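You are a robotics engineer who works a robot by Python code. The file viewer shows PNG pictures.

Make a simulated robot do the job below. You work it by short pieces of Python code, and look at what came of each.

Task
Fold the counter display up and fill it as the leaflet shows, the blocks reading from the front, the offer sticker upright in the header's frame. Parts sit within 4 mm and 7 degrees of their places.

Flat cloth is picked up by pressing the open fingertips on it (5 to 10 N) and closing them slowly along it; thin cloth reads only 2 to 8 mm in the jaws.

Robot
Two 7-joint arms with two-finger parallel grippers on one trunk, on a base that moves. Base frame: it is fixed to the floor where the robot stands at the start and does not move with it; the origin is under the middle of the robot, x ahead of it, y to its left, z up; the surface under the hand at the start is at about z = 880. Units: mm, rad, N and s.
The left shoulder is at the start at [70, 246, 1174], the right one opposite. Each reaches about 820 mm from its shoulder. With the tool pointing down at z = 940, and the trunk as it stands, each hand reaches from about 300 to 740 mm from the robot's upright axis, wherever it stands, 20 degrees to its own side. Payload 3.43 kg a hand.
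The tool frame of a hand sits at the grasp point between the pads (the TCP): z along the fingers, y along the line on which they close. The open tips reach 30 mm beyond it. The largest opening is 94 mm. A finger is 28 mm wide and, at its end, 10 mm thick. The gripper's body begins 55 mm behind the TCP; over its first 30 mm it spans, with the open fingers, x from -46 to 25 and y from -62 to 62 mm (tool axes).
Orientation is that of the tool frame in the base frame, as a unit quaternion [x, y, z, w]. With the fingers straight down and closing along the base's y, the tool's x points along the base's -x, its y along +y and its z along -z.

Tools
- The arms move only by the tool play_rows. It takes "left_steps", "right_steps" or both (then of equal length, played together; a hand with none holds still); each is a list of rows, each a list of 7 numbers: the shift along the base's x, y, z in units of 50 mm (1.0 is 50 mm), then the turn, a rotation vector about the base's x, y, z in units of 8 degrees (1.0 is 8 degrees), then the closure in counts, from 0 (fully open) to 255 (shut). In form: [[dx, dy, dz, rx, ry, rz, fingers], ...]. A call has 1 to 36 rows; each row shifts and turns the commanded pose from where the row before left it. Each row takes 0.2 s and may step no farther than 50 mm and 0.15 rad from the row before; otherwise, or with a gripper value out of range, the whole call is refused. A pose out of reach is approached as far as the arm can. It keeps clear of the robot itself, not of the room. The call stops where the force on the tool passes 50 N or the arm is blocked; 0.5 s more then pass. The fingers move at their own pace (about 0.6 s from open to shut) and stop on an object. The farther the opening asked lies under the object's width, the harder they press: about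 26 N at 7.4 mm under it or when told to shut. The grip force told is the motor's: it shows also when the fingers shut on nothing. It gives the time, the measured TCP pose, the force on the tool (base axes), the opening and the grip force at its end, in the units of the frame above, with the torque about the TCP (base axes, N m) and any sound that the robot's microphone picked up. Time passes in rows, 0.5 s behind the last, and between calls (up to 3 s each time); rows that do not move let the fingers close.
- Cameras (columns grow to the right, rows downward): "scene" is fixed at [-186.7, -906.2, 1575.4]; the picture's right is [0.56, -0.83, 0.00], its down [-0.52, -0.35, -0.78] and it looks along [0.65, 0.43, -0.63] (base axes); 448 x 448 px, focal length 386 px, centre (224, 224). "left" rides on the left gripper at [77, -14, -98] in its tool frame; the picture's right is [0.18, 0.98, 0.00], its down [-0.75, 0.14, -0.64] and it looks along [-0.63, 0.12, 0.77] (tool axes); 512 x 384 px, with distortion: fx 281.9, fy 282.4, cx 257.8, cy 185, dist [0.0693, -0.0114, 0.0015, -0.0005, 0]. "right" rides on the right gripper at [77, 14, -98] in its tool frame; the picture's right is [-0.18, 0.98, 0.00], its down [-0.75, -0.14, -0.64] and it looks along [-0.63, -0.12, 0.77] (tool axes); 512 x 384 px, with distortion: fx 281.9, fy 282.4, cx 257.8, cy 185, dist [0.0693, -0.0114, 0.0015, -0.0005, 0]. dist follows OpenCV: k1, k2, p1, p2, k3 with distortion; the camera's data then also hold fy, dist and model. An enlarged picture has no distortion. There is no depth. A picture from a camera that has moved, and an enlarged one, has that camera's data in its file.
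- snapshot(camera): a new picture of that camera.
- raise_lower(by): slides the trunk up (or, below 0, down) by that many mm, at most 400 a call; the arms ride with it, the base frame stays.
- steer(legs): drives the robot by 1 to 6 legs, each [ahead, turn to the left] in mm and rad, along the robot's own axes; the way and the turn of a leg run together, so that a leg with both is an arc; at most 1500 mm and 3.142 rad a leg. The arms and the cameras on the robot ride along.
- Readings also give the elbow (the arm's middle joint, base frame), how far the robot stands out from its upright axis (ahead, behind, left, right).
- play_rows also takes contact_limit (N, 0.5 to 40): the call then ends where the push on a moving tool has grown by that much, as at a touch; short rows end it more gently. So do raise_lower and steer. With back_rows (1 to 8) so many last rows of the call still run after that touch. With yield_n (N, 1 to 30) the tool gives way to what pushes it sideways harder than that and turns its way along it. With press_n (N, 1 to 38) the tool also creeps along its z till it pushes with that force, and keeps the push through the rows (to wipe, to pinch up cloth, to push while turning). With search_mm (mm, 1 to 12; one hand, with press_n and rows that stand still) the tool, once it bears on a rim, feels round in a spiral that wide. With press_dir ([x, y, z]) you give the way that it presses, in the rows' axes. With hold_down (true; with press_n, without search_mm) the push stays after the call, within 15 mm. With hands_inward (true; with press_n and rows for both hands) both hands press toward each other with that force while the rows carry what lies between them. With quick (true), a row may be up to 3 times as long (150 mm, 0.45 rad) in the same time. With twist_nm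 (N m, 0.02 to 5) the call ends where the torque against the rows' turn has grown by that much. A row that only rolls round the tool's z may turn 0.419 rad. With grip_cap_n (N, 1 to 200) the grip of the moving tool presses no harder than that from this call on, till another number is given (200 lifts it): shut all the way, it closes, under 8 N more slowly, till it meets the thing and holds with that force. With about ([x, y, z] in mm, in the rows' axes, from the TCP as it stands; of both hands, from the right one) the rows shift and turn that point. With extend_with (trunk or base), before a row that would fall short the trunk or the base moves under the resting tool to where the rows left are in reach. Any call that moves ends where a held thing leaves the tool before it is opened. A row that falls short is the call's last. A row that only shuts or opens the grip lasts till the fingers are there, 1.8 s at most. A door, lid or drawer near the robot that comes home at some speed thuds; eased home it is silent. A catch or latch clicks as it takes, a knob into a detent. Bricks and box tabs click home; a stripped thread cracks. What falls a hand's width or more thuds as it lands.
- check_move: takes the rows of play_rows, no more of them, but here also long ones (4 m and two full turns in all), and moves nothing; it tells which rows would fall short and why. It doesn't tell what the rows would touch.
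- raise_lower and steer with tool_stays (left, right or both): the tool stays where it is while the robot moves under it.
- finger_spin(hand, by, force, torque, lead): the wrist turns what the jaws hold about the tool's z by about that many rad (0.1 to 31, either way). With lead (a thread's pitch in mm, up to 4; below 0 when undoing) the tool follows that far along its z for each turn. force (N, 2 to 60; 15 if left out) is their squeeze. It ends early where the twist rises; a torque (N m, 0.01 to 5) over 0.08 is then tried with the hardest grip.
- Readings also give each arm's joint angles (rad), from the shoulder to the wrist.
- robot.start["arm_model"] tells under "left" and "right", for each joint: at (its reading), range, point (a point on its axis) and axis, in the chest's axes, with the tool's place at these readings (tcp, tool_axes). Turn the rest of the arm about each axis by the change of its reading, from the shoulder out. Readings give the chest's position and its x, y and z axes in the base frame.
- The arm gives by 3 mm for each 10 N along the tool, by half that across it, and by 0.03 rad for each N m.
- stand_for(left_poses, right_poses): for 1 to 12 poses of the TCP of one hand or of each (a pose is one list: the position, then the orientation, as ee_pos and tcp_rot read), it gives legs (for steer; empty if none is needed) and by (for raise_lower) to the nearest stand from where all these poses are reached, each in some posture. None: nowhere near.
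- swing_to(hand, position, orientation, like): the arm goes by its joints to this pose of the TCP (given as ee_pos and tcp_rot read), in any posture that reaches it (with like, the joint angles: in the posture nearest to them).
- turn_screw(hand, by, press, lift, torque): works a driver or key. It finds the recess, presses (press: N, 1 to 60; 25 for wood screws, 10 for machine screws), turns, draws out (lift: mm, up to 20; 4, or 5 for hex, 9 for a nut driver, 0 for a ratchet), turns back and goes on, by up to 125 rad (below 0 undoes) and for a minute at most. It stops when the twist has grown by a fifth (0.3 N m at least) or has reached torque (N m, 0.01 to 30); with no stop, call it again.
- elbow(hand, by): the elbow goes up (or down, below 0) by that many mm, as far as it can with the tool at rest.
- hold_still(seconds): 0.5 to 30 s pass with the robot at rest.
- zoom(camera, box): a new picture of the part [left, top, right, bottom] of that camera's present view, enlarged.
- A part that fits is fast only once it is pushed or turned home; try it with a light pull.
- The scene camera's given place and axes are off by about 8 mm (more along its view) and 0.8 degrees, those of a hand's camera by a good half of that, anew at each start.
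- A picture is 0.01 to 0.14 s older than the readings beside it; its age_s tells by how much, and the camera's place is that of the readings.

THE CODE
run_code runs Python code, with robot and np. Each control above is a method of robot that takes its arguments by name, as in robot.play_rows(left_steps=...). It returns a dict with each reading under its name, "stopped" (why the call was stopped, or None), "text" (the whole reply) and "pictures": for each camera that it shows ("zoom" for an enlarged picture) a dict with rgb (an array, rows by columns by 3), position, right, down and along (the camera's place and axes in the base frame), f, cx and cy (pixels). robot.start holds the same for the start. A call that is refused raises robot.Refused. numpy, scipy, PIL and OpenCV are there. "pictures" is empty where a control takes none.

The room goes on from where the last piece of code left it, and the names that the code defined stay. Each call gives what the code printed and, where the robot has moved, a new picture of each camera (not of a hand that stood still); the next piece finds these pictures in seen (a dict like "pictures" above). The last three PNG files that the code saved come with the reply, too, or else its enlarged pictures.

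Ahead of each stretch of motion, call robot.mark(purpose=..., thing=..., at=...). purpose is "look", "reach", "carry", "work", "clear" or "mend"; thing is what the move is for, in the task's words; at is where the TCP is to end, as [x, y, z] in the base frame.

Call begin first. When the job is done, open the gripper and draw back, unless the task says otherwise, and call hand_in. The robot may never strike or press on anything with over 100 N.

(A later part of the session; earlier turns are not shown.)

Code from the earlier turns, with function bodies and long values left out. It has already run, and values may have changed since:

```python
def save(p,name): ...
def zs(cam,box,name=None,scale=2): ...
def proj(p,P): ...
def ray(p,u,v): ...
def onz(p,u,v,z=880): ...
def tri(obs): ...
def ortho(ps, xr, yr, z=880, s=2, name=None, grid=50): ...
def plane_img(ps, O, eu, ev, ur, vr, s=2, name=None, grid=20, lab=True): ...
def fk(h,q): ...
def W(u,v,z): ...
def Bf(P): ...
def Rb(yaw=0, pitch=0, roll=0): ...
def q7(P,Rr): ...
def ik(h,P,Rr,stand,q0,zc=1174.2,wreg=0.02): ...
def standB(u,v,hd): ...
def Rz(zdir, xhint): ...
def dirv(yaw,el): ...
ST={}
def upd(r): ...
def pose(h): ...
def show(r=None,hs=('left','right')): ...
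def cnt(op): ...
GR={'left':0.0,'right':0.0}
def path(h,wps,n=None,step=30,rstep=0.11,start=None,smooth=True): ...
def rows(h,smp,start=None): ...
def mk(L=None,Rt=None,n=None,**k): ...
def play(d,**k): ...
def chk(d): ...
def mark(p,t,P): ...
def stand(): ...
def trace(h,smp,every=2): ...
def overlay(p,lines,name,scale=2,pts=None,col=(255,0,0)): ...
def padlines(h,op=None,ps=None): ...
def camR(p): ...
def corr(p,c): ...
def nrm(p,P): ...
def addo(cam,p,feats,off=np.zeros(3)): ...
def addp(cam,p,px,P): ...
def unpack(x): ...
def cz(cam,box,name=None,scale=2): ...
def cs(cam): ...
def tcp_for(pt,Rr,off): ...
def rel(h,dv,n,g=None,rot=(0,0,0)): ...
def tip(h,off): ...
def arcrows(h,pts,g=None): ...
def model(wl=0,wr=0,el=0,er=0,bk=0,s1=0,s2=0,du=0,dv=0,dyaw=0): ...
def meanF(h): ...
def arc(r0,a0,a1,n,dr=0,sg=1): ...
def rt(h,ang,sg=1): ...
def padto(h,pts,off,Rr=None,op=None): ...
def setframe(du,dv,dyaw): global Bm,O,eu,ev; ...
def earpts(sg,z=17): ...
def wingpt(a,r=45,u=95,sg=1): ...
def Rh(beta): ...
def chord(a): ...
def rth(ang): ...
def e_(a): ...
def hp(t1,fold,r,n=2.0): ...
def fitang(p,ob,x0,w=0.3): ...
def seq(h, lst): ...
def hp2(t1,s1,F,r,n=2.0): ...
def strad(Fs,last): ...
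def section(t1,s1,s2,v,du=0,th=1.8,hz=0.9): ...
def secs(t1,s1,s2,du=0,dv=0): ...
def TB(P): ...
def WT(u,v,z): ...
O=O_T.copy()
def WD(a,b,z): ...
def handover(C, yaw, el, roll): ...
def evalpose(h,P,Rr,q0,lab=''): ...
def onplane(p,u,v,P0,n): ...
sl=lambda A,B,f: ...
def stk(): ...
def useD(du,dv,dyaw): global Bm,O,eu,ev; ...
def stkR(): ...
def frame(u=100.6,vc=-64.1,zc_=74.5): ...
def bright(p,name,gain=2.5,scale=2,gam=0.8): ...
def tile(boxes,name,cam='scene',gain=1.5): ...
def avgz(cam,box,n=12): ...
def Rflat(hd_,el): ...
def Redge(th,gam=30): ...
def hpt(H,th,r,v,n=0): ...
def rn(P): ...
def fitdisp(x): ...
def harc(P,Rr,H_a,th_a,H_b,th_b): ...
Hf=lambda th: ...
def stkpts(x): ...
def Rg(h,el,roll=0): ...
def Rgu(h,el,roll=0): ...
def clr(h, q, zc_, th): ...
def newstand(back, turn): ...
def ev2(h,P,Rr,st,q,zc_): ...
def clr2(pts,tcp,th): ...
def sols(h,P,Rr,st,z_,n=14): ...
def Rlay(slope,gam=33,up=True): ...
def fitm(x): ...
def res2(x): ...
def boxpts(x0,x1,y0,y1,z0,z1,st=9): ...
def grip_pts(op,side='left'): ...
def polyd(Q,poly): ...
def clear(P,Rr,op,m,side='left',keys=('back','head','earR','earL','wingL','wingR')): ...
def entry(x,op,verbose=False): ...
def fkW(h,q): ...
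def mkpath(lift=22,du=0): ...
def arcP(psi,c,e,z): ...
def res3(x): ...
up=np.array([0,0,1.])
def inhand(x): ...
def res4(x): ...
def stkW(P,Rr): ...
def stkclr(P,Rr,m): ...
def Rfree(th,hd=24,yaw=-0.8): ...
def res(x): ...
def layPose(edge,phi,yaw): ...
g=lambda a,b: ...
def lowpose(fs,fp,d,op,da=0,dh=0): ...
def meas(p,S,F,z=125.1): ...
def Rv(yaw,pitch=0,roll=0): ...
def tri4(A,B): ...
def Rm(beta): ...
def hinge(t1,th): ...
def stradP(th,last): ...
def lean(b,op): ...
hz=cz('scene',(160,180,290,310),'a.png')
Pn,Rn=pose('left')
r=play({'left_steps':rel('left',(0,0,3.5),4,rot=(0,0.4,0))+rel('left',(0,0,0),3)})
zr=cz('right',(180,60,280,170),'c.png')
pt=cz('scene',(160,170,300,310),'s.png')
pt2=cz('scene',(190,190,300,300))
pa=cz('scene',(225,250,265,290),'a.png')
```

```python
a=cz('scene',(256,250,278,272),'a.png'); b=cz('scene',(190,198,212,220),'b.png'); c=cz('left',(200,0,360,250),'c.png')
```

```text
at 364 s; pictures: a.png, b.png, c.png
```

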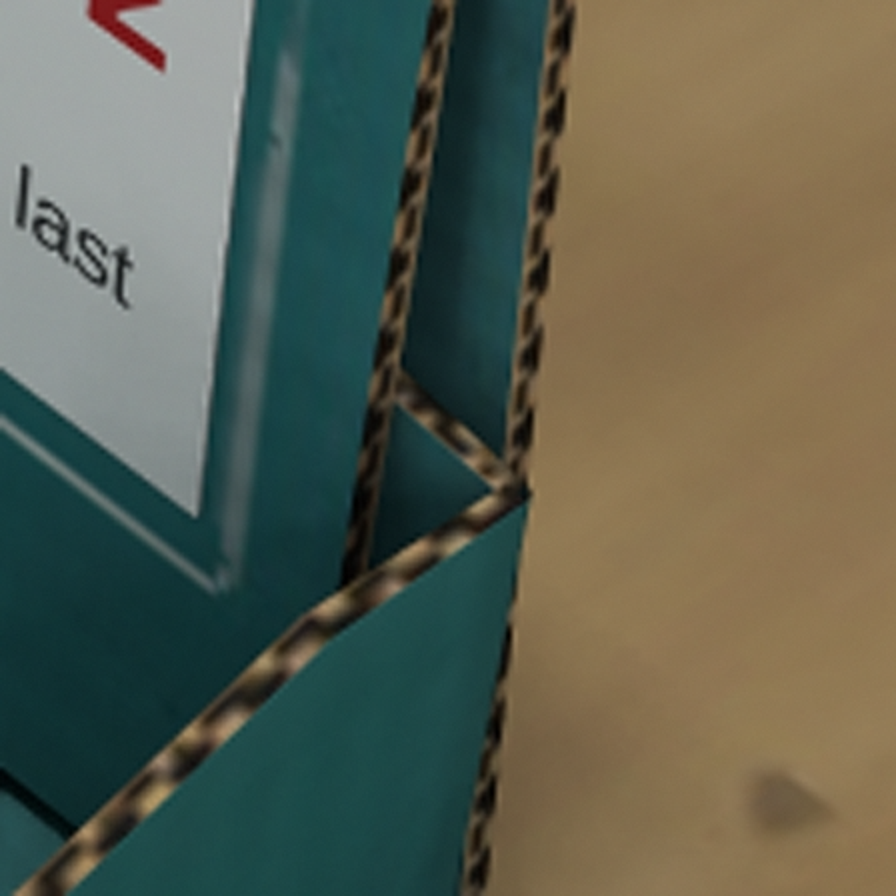

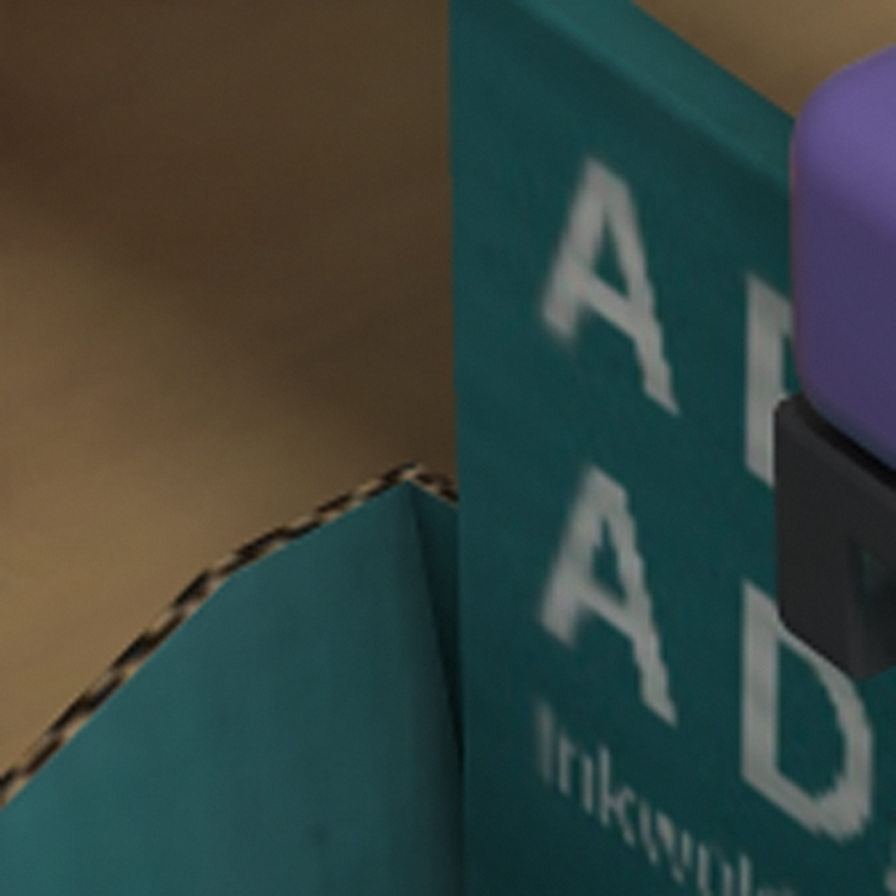

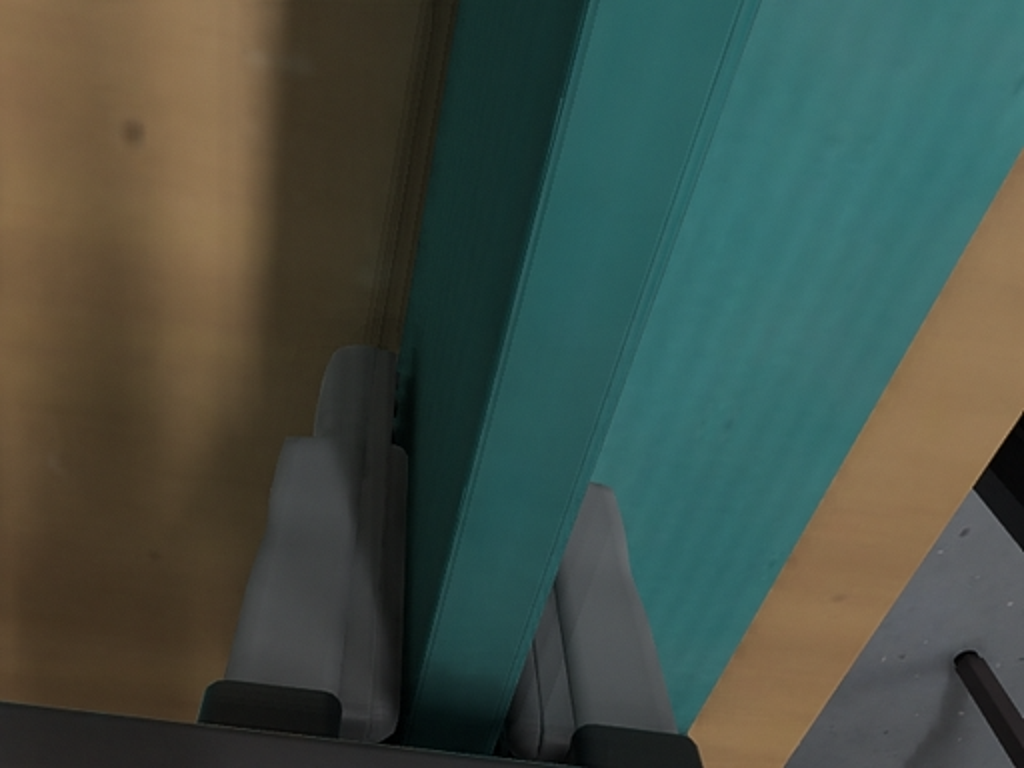

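```python
g86=round(cnt(8.5))
r=play({'left_steps':rel('left',(0,0,1.5),2,g=g86)+rel('left',(0,0,0),4,g=g86)}); print(meanF('left'),[l for l in r['text'].split('\n') if 'heard' in l])
pa=cz('scene',(225,250,265,290),'a.png'); zr=cz('right',(180,60,280,170),'c.png'); pz=cz('scene',(256,232,280,256),'b.png')
```

```text
t 365.5 stopped: None | ['left_mean force: [0.03, 0.21, -0.53]', 'right_mean force: [-0.13, -0.1, 0.02]']
left uvz [110.4   0.4  82.5] z [-0.005  0.004 -1.   ] x [-0. -1. -0.] F [-0.7  0.4 -0.2] T [-0.01  0.01 -0.01] op 14.4 g 26.7 q [ 2.11  0.34  0.83  1.64  1.77  1.26 -0.52]
[-0.03  0.21 -0.53] []
at 366 s; pictures: scene, a.png, c.png, b.png
```

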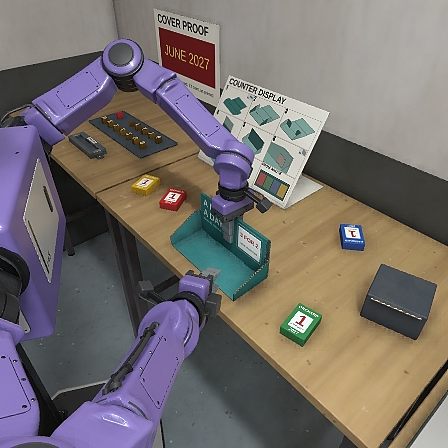

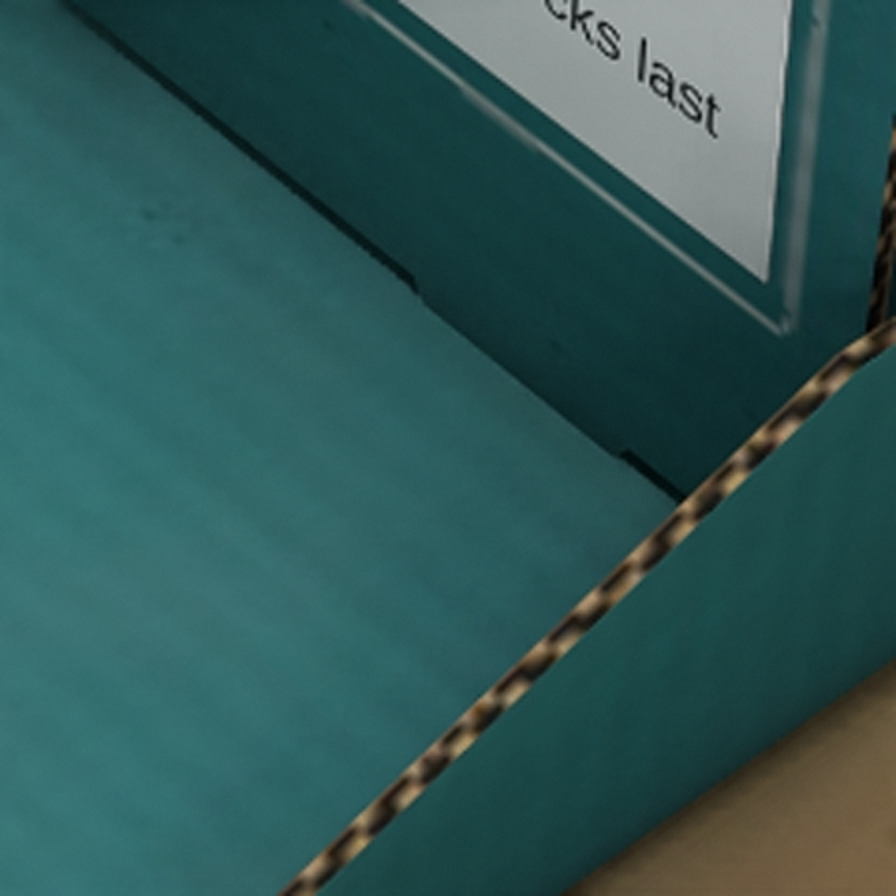

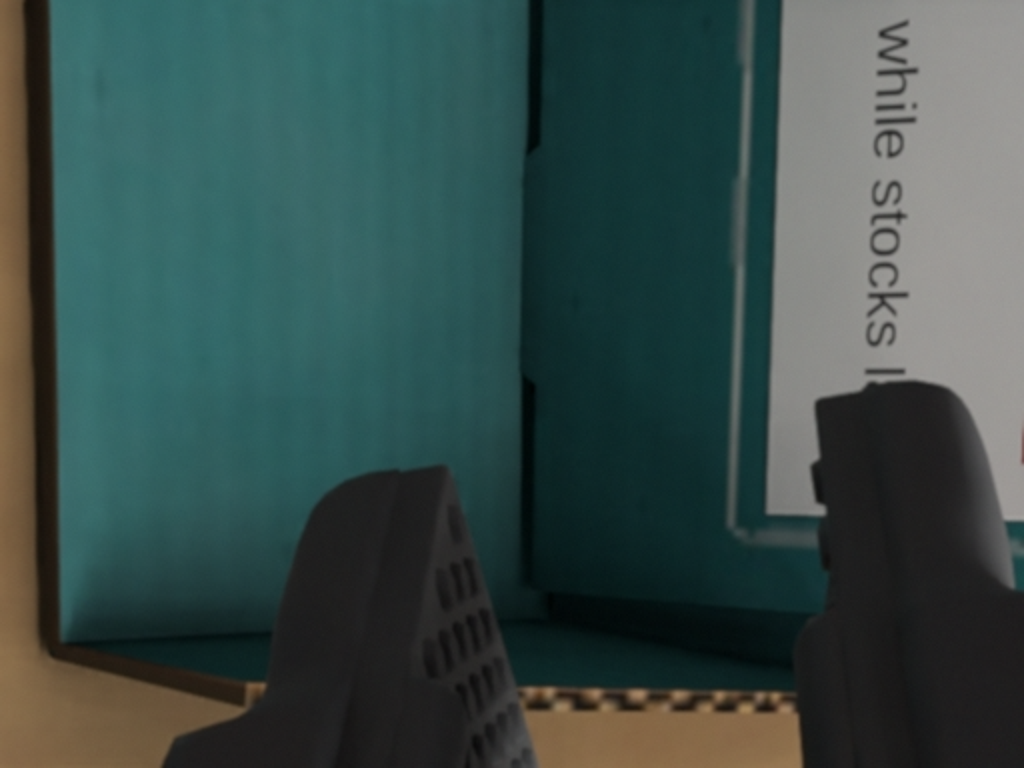

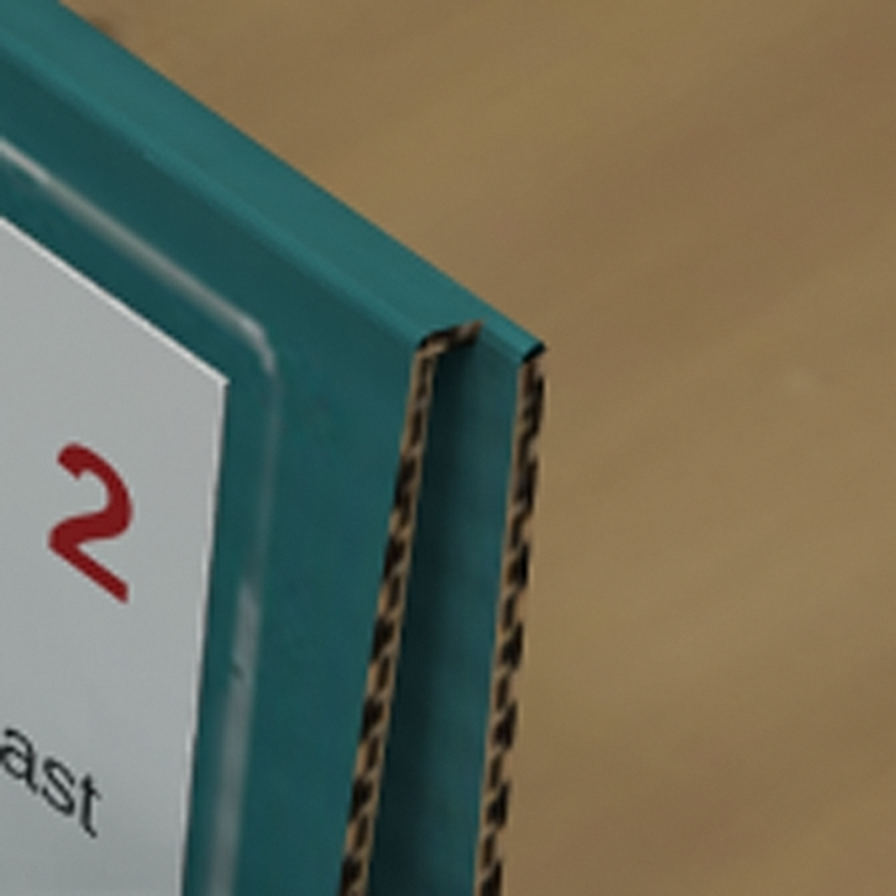

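```python
Pn,Rn=pose('left'); c0=Bf(Pn); print(c0)
uc=110.6
def hp_(b,z,du=0):
    Rr=Rm(b); return (tcp_for((uc+du,0,z-10),Rr,(0,0,10)),Rr)
L_=[hp_(0,80.5)+(8.5,),hp_(0,79)+(8.5,),hp_(0,78.8)+(14,),hp_(0,78.8)+(18.5,),hp_(-0.5,75)+(18.5,),hp_(-1,70)+(18.5,),hp_(-1,68)+(18.5,),hp_(-1,68)+(18.5,),hp_(-1,68)+(13,),hp_(-1,68)+(13,),hp_(-1,68)+(8.5,),hp_(-1,68)+(8.5,),hp_(-0.2,68.3)+(8.5,),hp_(0.6,68.8,0.5)+(8.5,),hp_(0.6,69.2,0.5)+(8.5,),hp_(0.6,69.2,0.5)+(8.5,),hp_(0.6,69.2,0.5)+(8.5,)]
mark('mend','header',L_[-1][0])
r=play({'left_steps':seq('left',L_)}); print(meanF('left'),[l for l in r['text'].split('\n') if 'heard' in l])
pa=cz('scene',(225,250,265,290),'a.png'); zr=cz('right',(180,60,280,170),'c.png'); pz=cz('scene',(256,232,280,256),'b.png')
```

```text
[110.38500051   0.35187379  82.5       ]
t 369.6 stopped: None | ['left_mean force: [-0.2, -0.09, -0.11]', 'right_mean force: [0.09, 0.18, 0.27]']
left uvz [111.1  -0.7  69.4] z [-0.015 -0.004 -1.   ] x [ 0.01 -1.    0.  ] F [-0.4  0.2  0.3] T [-0.01  0.01  0.01] op 12.9 g 16.8 q [ 2.08  0.34  0.83  1.63  1.77  1.24 -0.52]
[-0.17 -0.14 -0.11] []
at 370 s; pictures: scene, left, a.png, c.png, b.png
```

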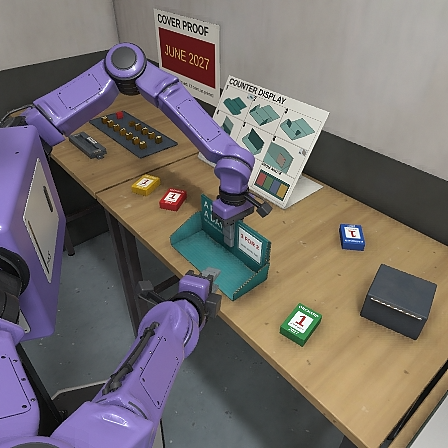

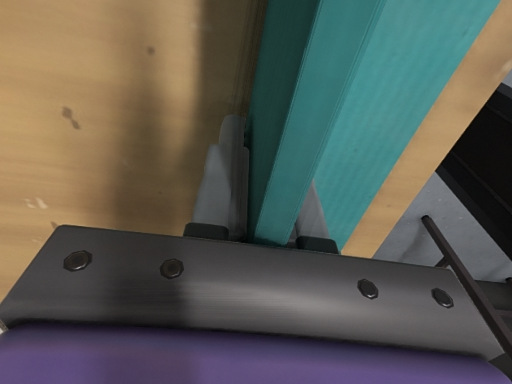

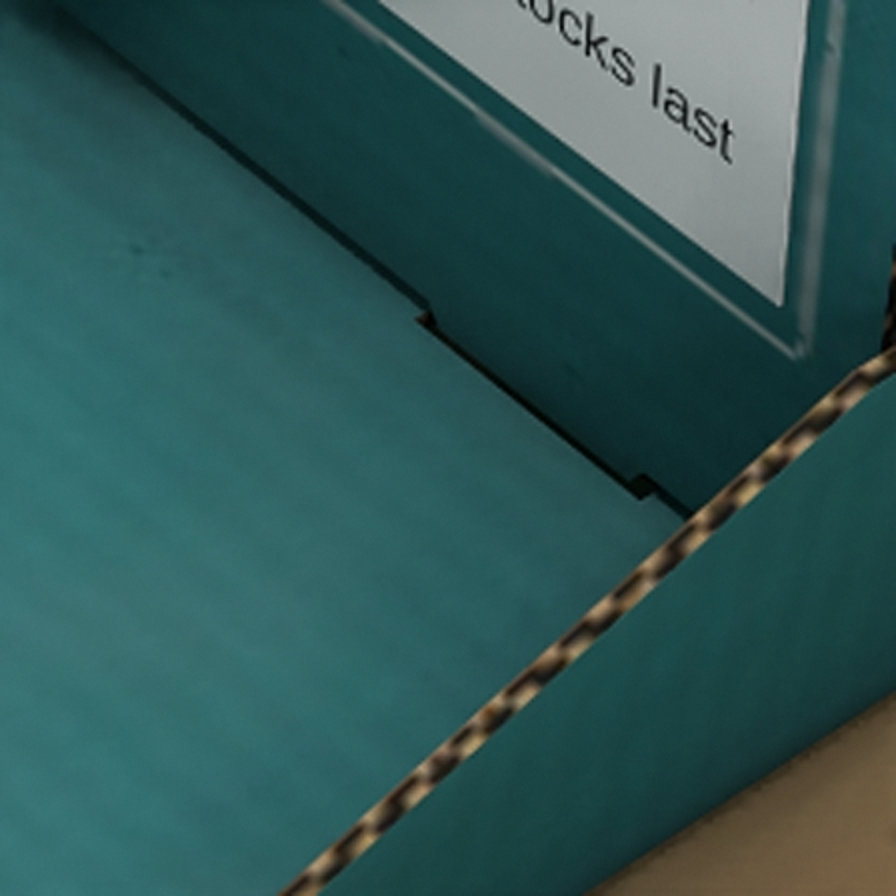

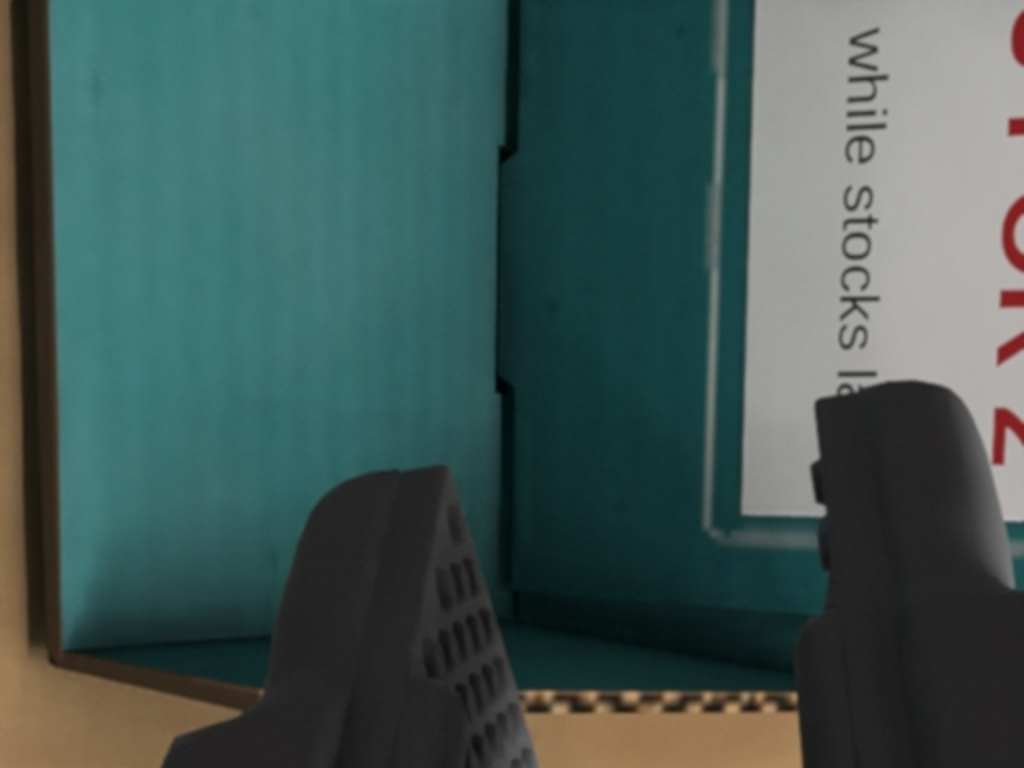

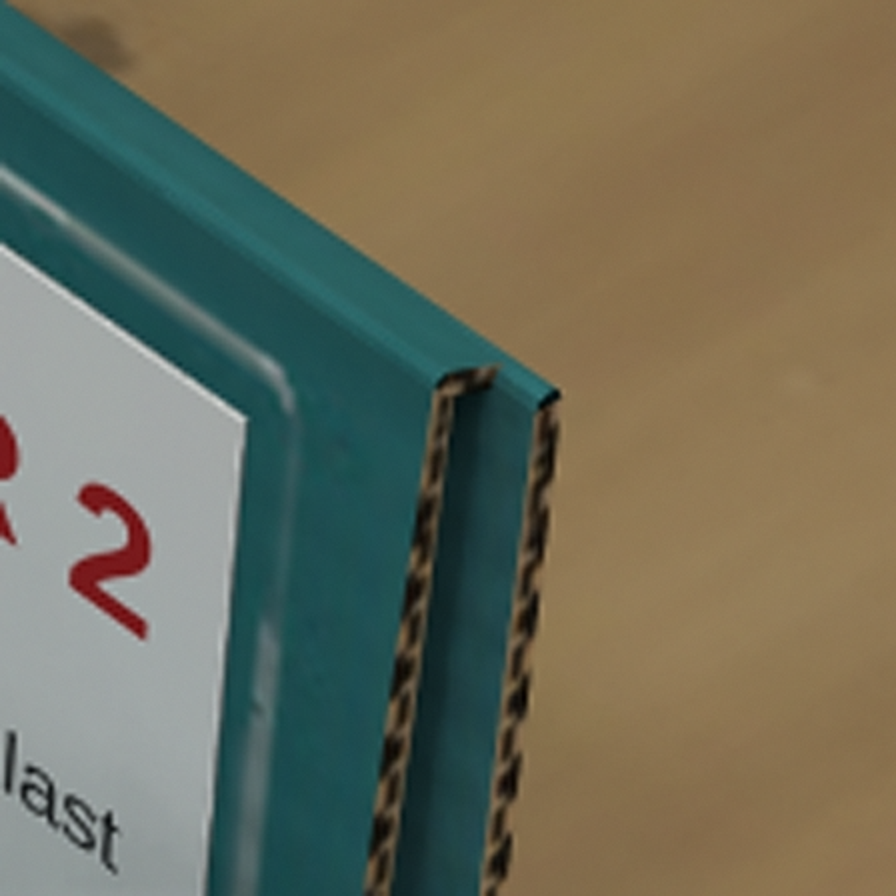

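```python
g=round(cnt(11.7))
mark('work','seat the header tabs in the slots',W(111,-0.7,63))
r=play({'left_steps':rel('left',(-0.4,0,-0.8),2,rot=(0.2,-0.9,0))+rel('left',(0,0,0),4,g=g)}); print([l for l in r['text'].split('\n') if 'heard' in l])
if ST['left_opening']<14.2:
    r=play({'left_steps':rel('left',[0,0,0],14,g=g)},press_n=36); print([l for l in r['text'].split('\n') if 'heard' in l or 'press' in l]); print(meanF('left'))
pa=cz('scene',(225,250,265,290),'a.png'); zr=cz('right',(180,60,280,170),'c.png'); pz=cz('scene',(256,232,280,256),'b.png')
```

```text
t 370.9 stopped: None | ['left_mean force: [0.1, 0.3, 0.15]', 'right_mean force: [-0.02, 0.14, -0.04]']
left uvz [110.   -1.8  69.2] z [ 0.001  0.002 -1.   ] x [ 0. -1. -0.] F [-0.8 -0.   1. ] T [-0.02 -0.02  0.02] op 13.4 g 5.9 q [ 2.09  0.34  0.82  1.64  1.75  1.23 -0.49]
[]
t 373.9 stopped: None | ['left_mean force: [1.92, 2.38, 28.0]', 'right_mean force: [-0.16, -0.03, -0.06]']
left uvz [111.5  -1.4  62.9] z [ 0.01  -0.003 -1.   ] x [ 0.01 -1.    0.  ] F [ 1.   3.2 36.8] T [ 0.11  0.11 -0.03] op 13.6 g 7.1 q [ 2.07  0.33  0.82  1.62  1.74  1.22 -0.48]
['heard: click, click']
[ 1.18  2.82 28.  ]
at 374 s; pictures: scene, left, a.png, c.png, b.png
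```

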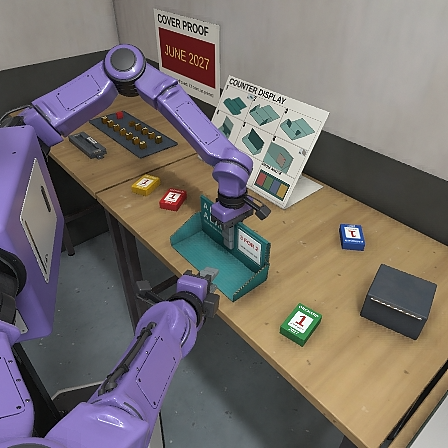

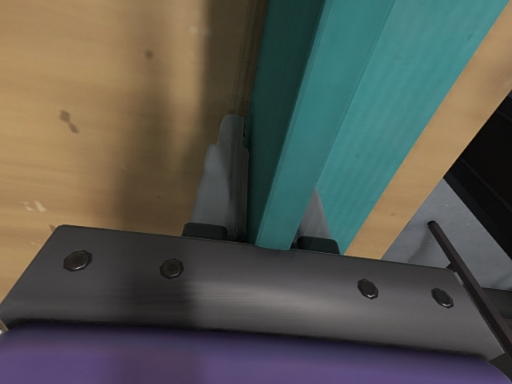

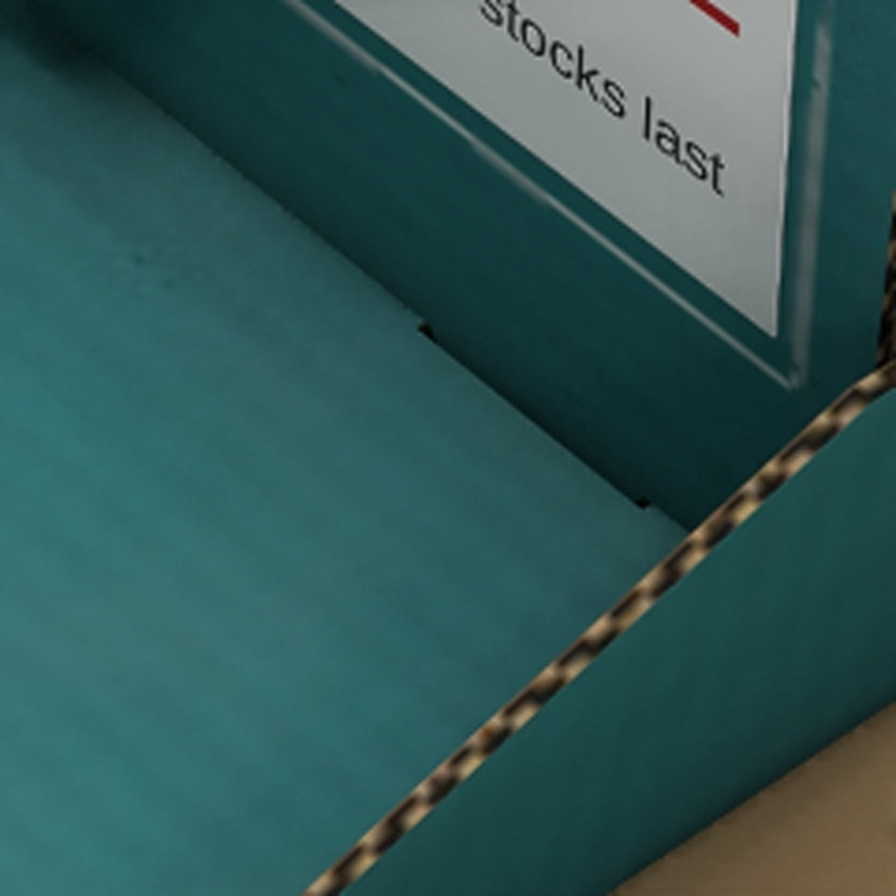

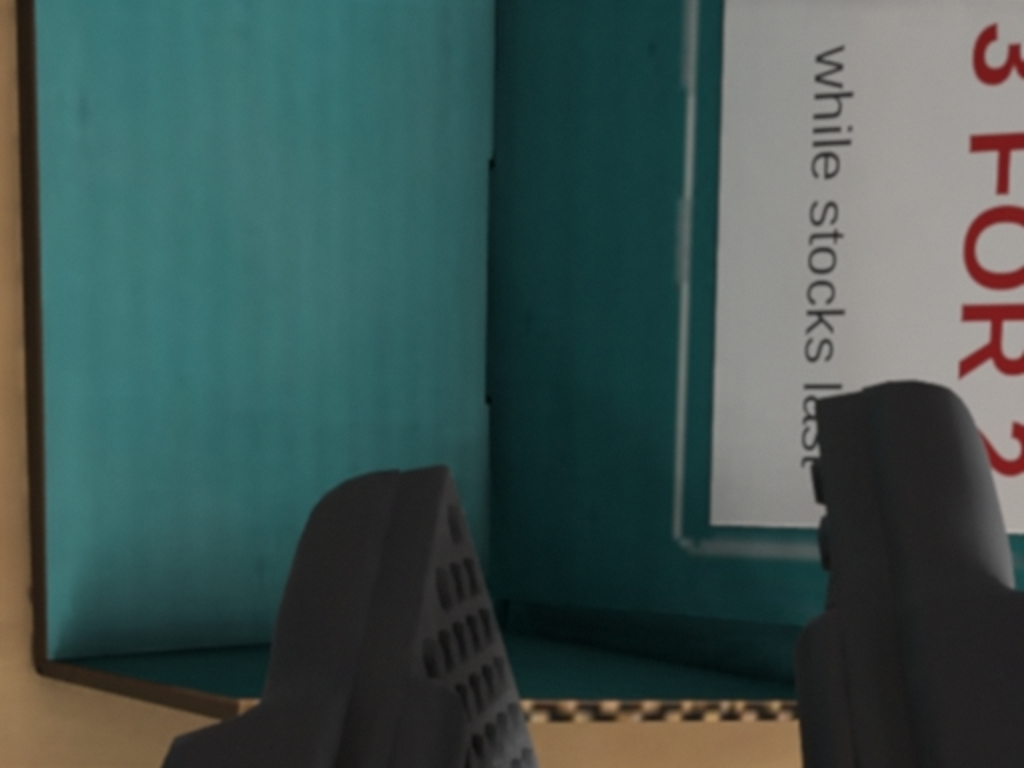

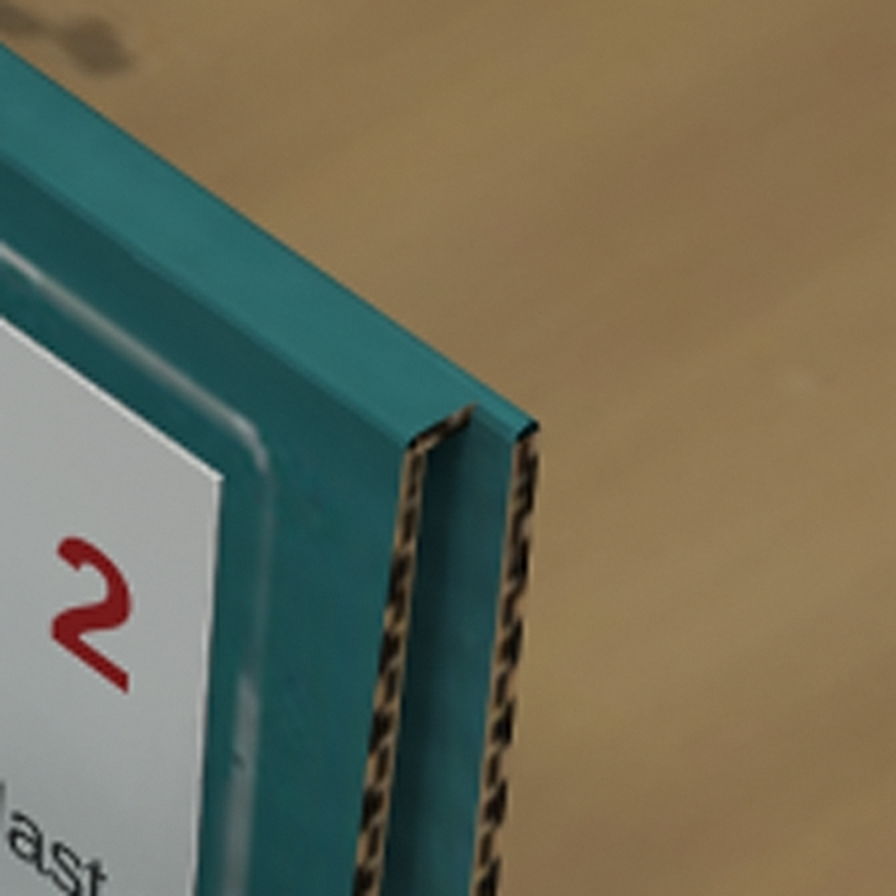

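```python
g=GR['left']; g2=round(cnt(24))
mark('clear','header',W(111,-1,100))
r=play({'left_steps':rel('left',[0,0,7.5],3,g=g)+rel('left',[0,0,0],1,g=g)}); print([l for l in r['text'].split('\n') if 'heard' in l])
r=play({'left_steps':rel('left',[0,0,0],2,g=g2)+rel('left',[0,0,4],2,g=g2)+rel('left',[0,0,12],2,g=g2)}); print([l for l in r['text'].split('\n') if 'heard' in l])
pa=cz('scene',(225,250,265,290),'a.png'); zr=cz('right',(180,60,280,170),'c.png'); pz=cz('scene',(256,232,280,256),'b.png')
```

```text
t 374.8 stopped: None | []
left uvz [111.5  -1.5  63.1] z [ 0.008 -0.003 -1.   ] x [ 0.01 -1.    0.  ] F [ 0.5  2.9 21. ] T [-0.01  0.05  0.02] op 13.6 g 7.7 q [ 2.07  0.34  0.83  1.63  1.74  1.22 -0.48]
[]
t 377.8 stopped: None | []
left uvz [110.    0.7  68.1] z [ 0.006  0.005 -1.   ] x [ 0.01 -1.   -0.01] F [0.3 0.2 0.1] T [-0.03  0.    0.01] op 23.9 g 0.1 q [ 2.08  0.34  0.83  1.64  1.74  1.24 -0.49]
[]
at 378 s; pictures: scene, left, a.png, c.png, b.png
```

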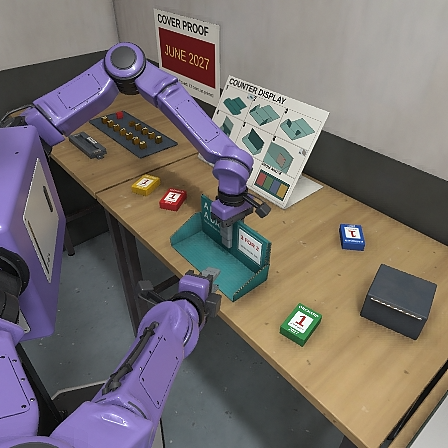

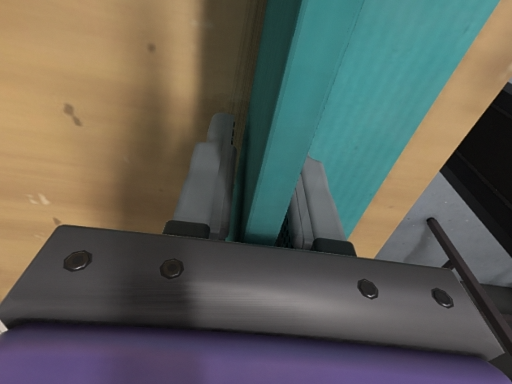

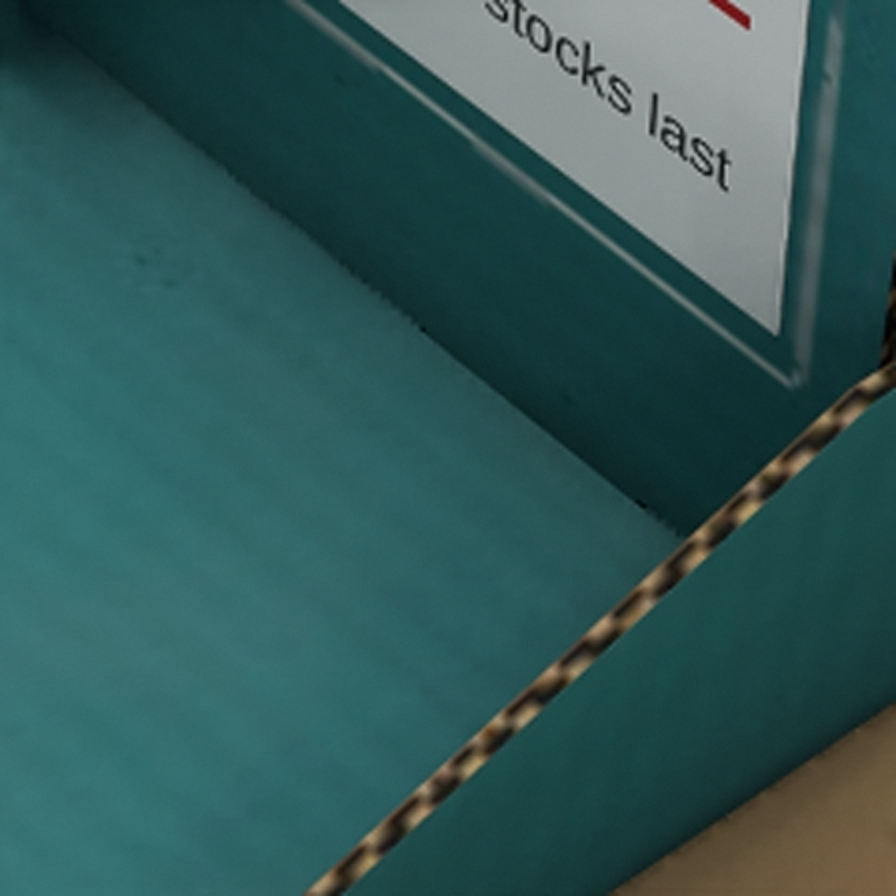

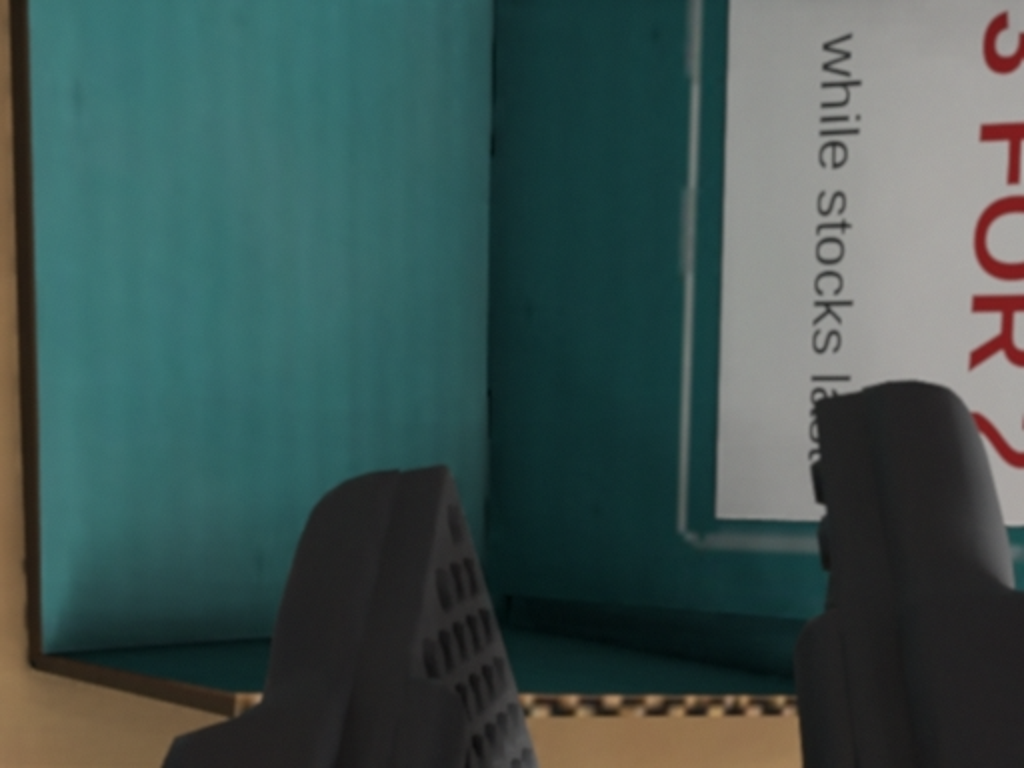

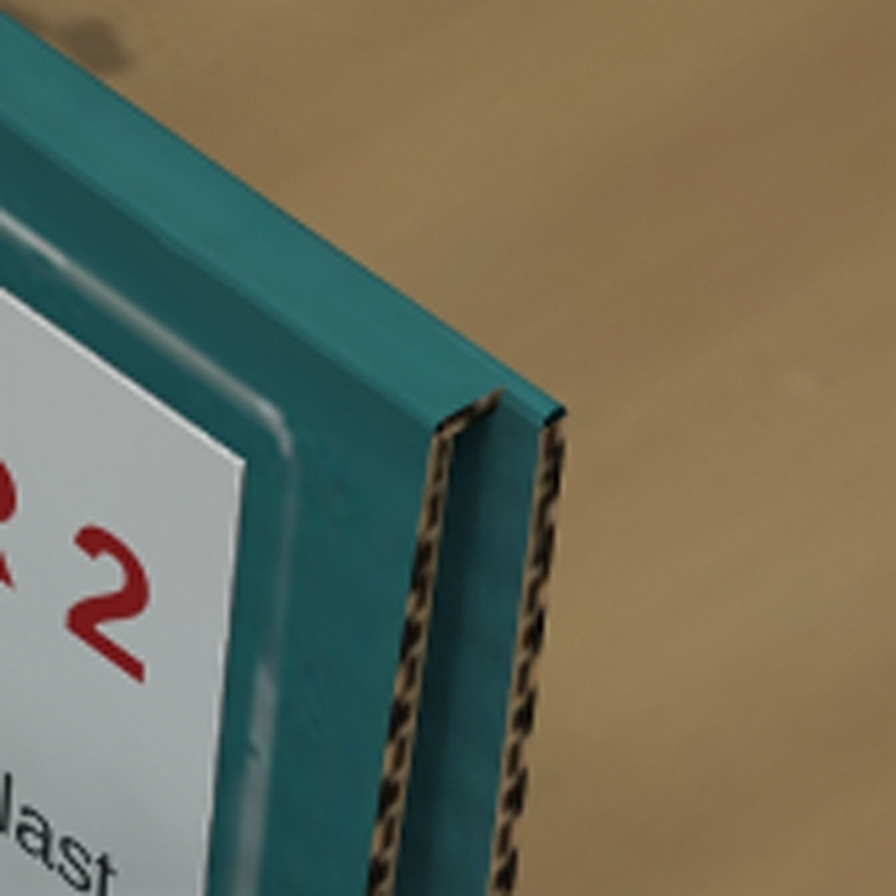

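```python
pS=cz('scene',(160,180,290,310),'s.png')
pA=cz('scene',(125,160,195,230),'a.png')
pB=cz('scene',(270,290,335,355),'b.png')
```

```text
at 378 s; pictures: s.png, a.png, b.png
```

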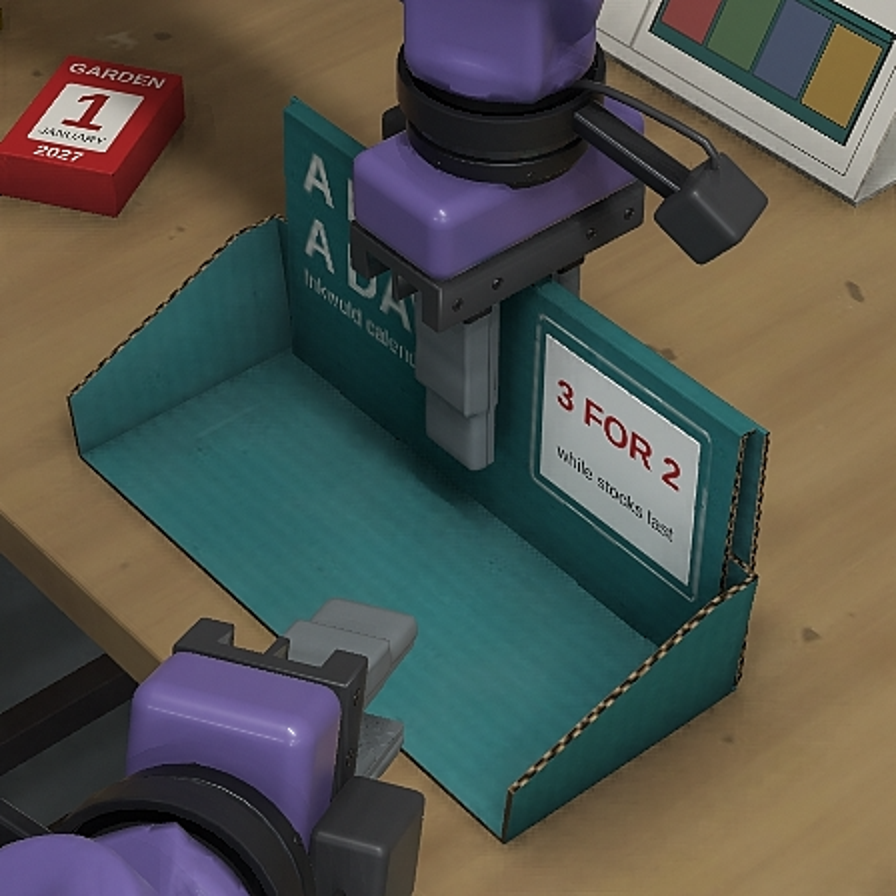

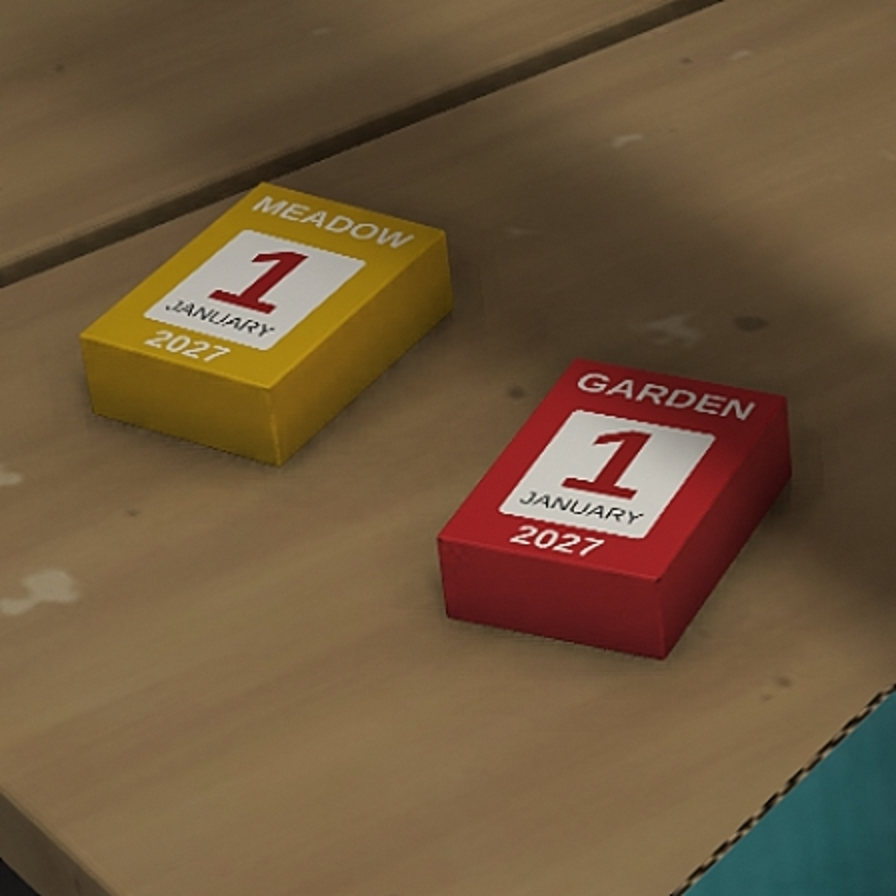

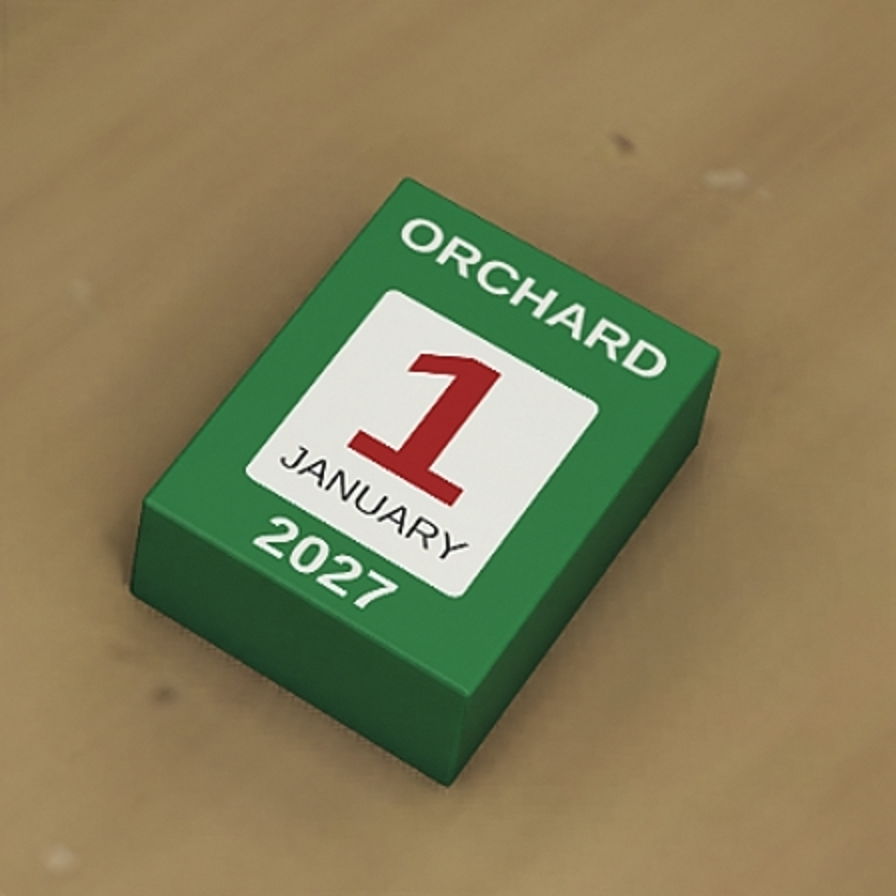

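```python
pC=cz('scene',(328,212,376,260),'c.png')
pD=cz('scene',(200,130,300,210),'d.png')
pE=cz('scene',(250,160,300,210),'e.png')
```

```text
at 378 s; pictures: c.png, d.png, e.png
```

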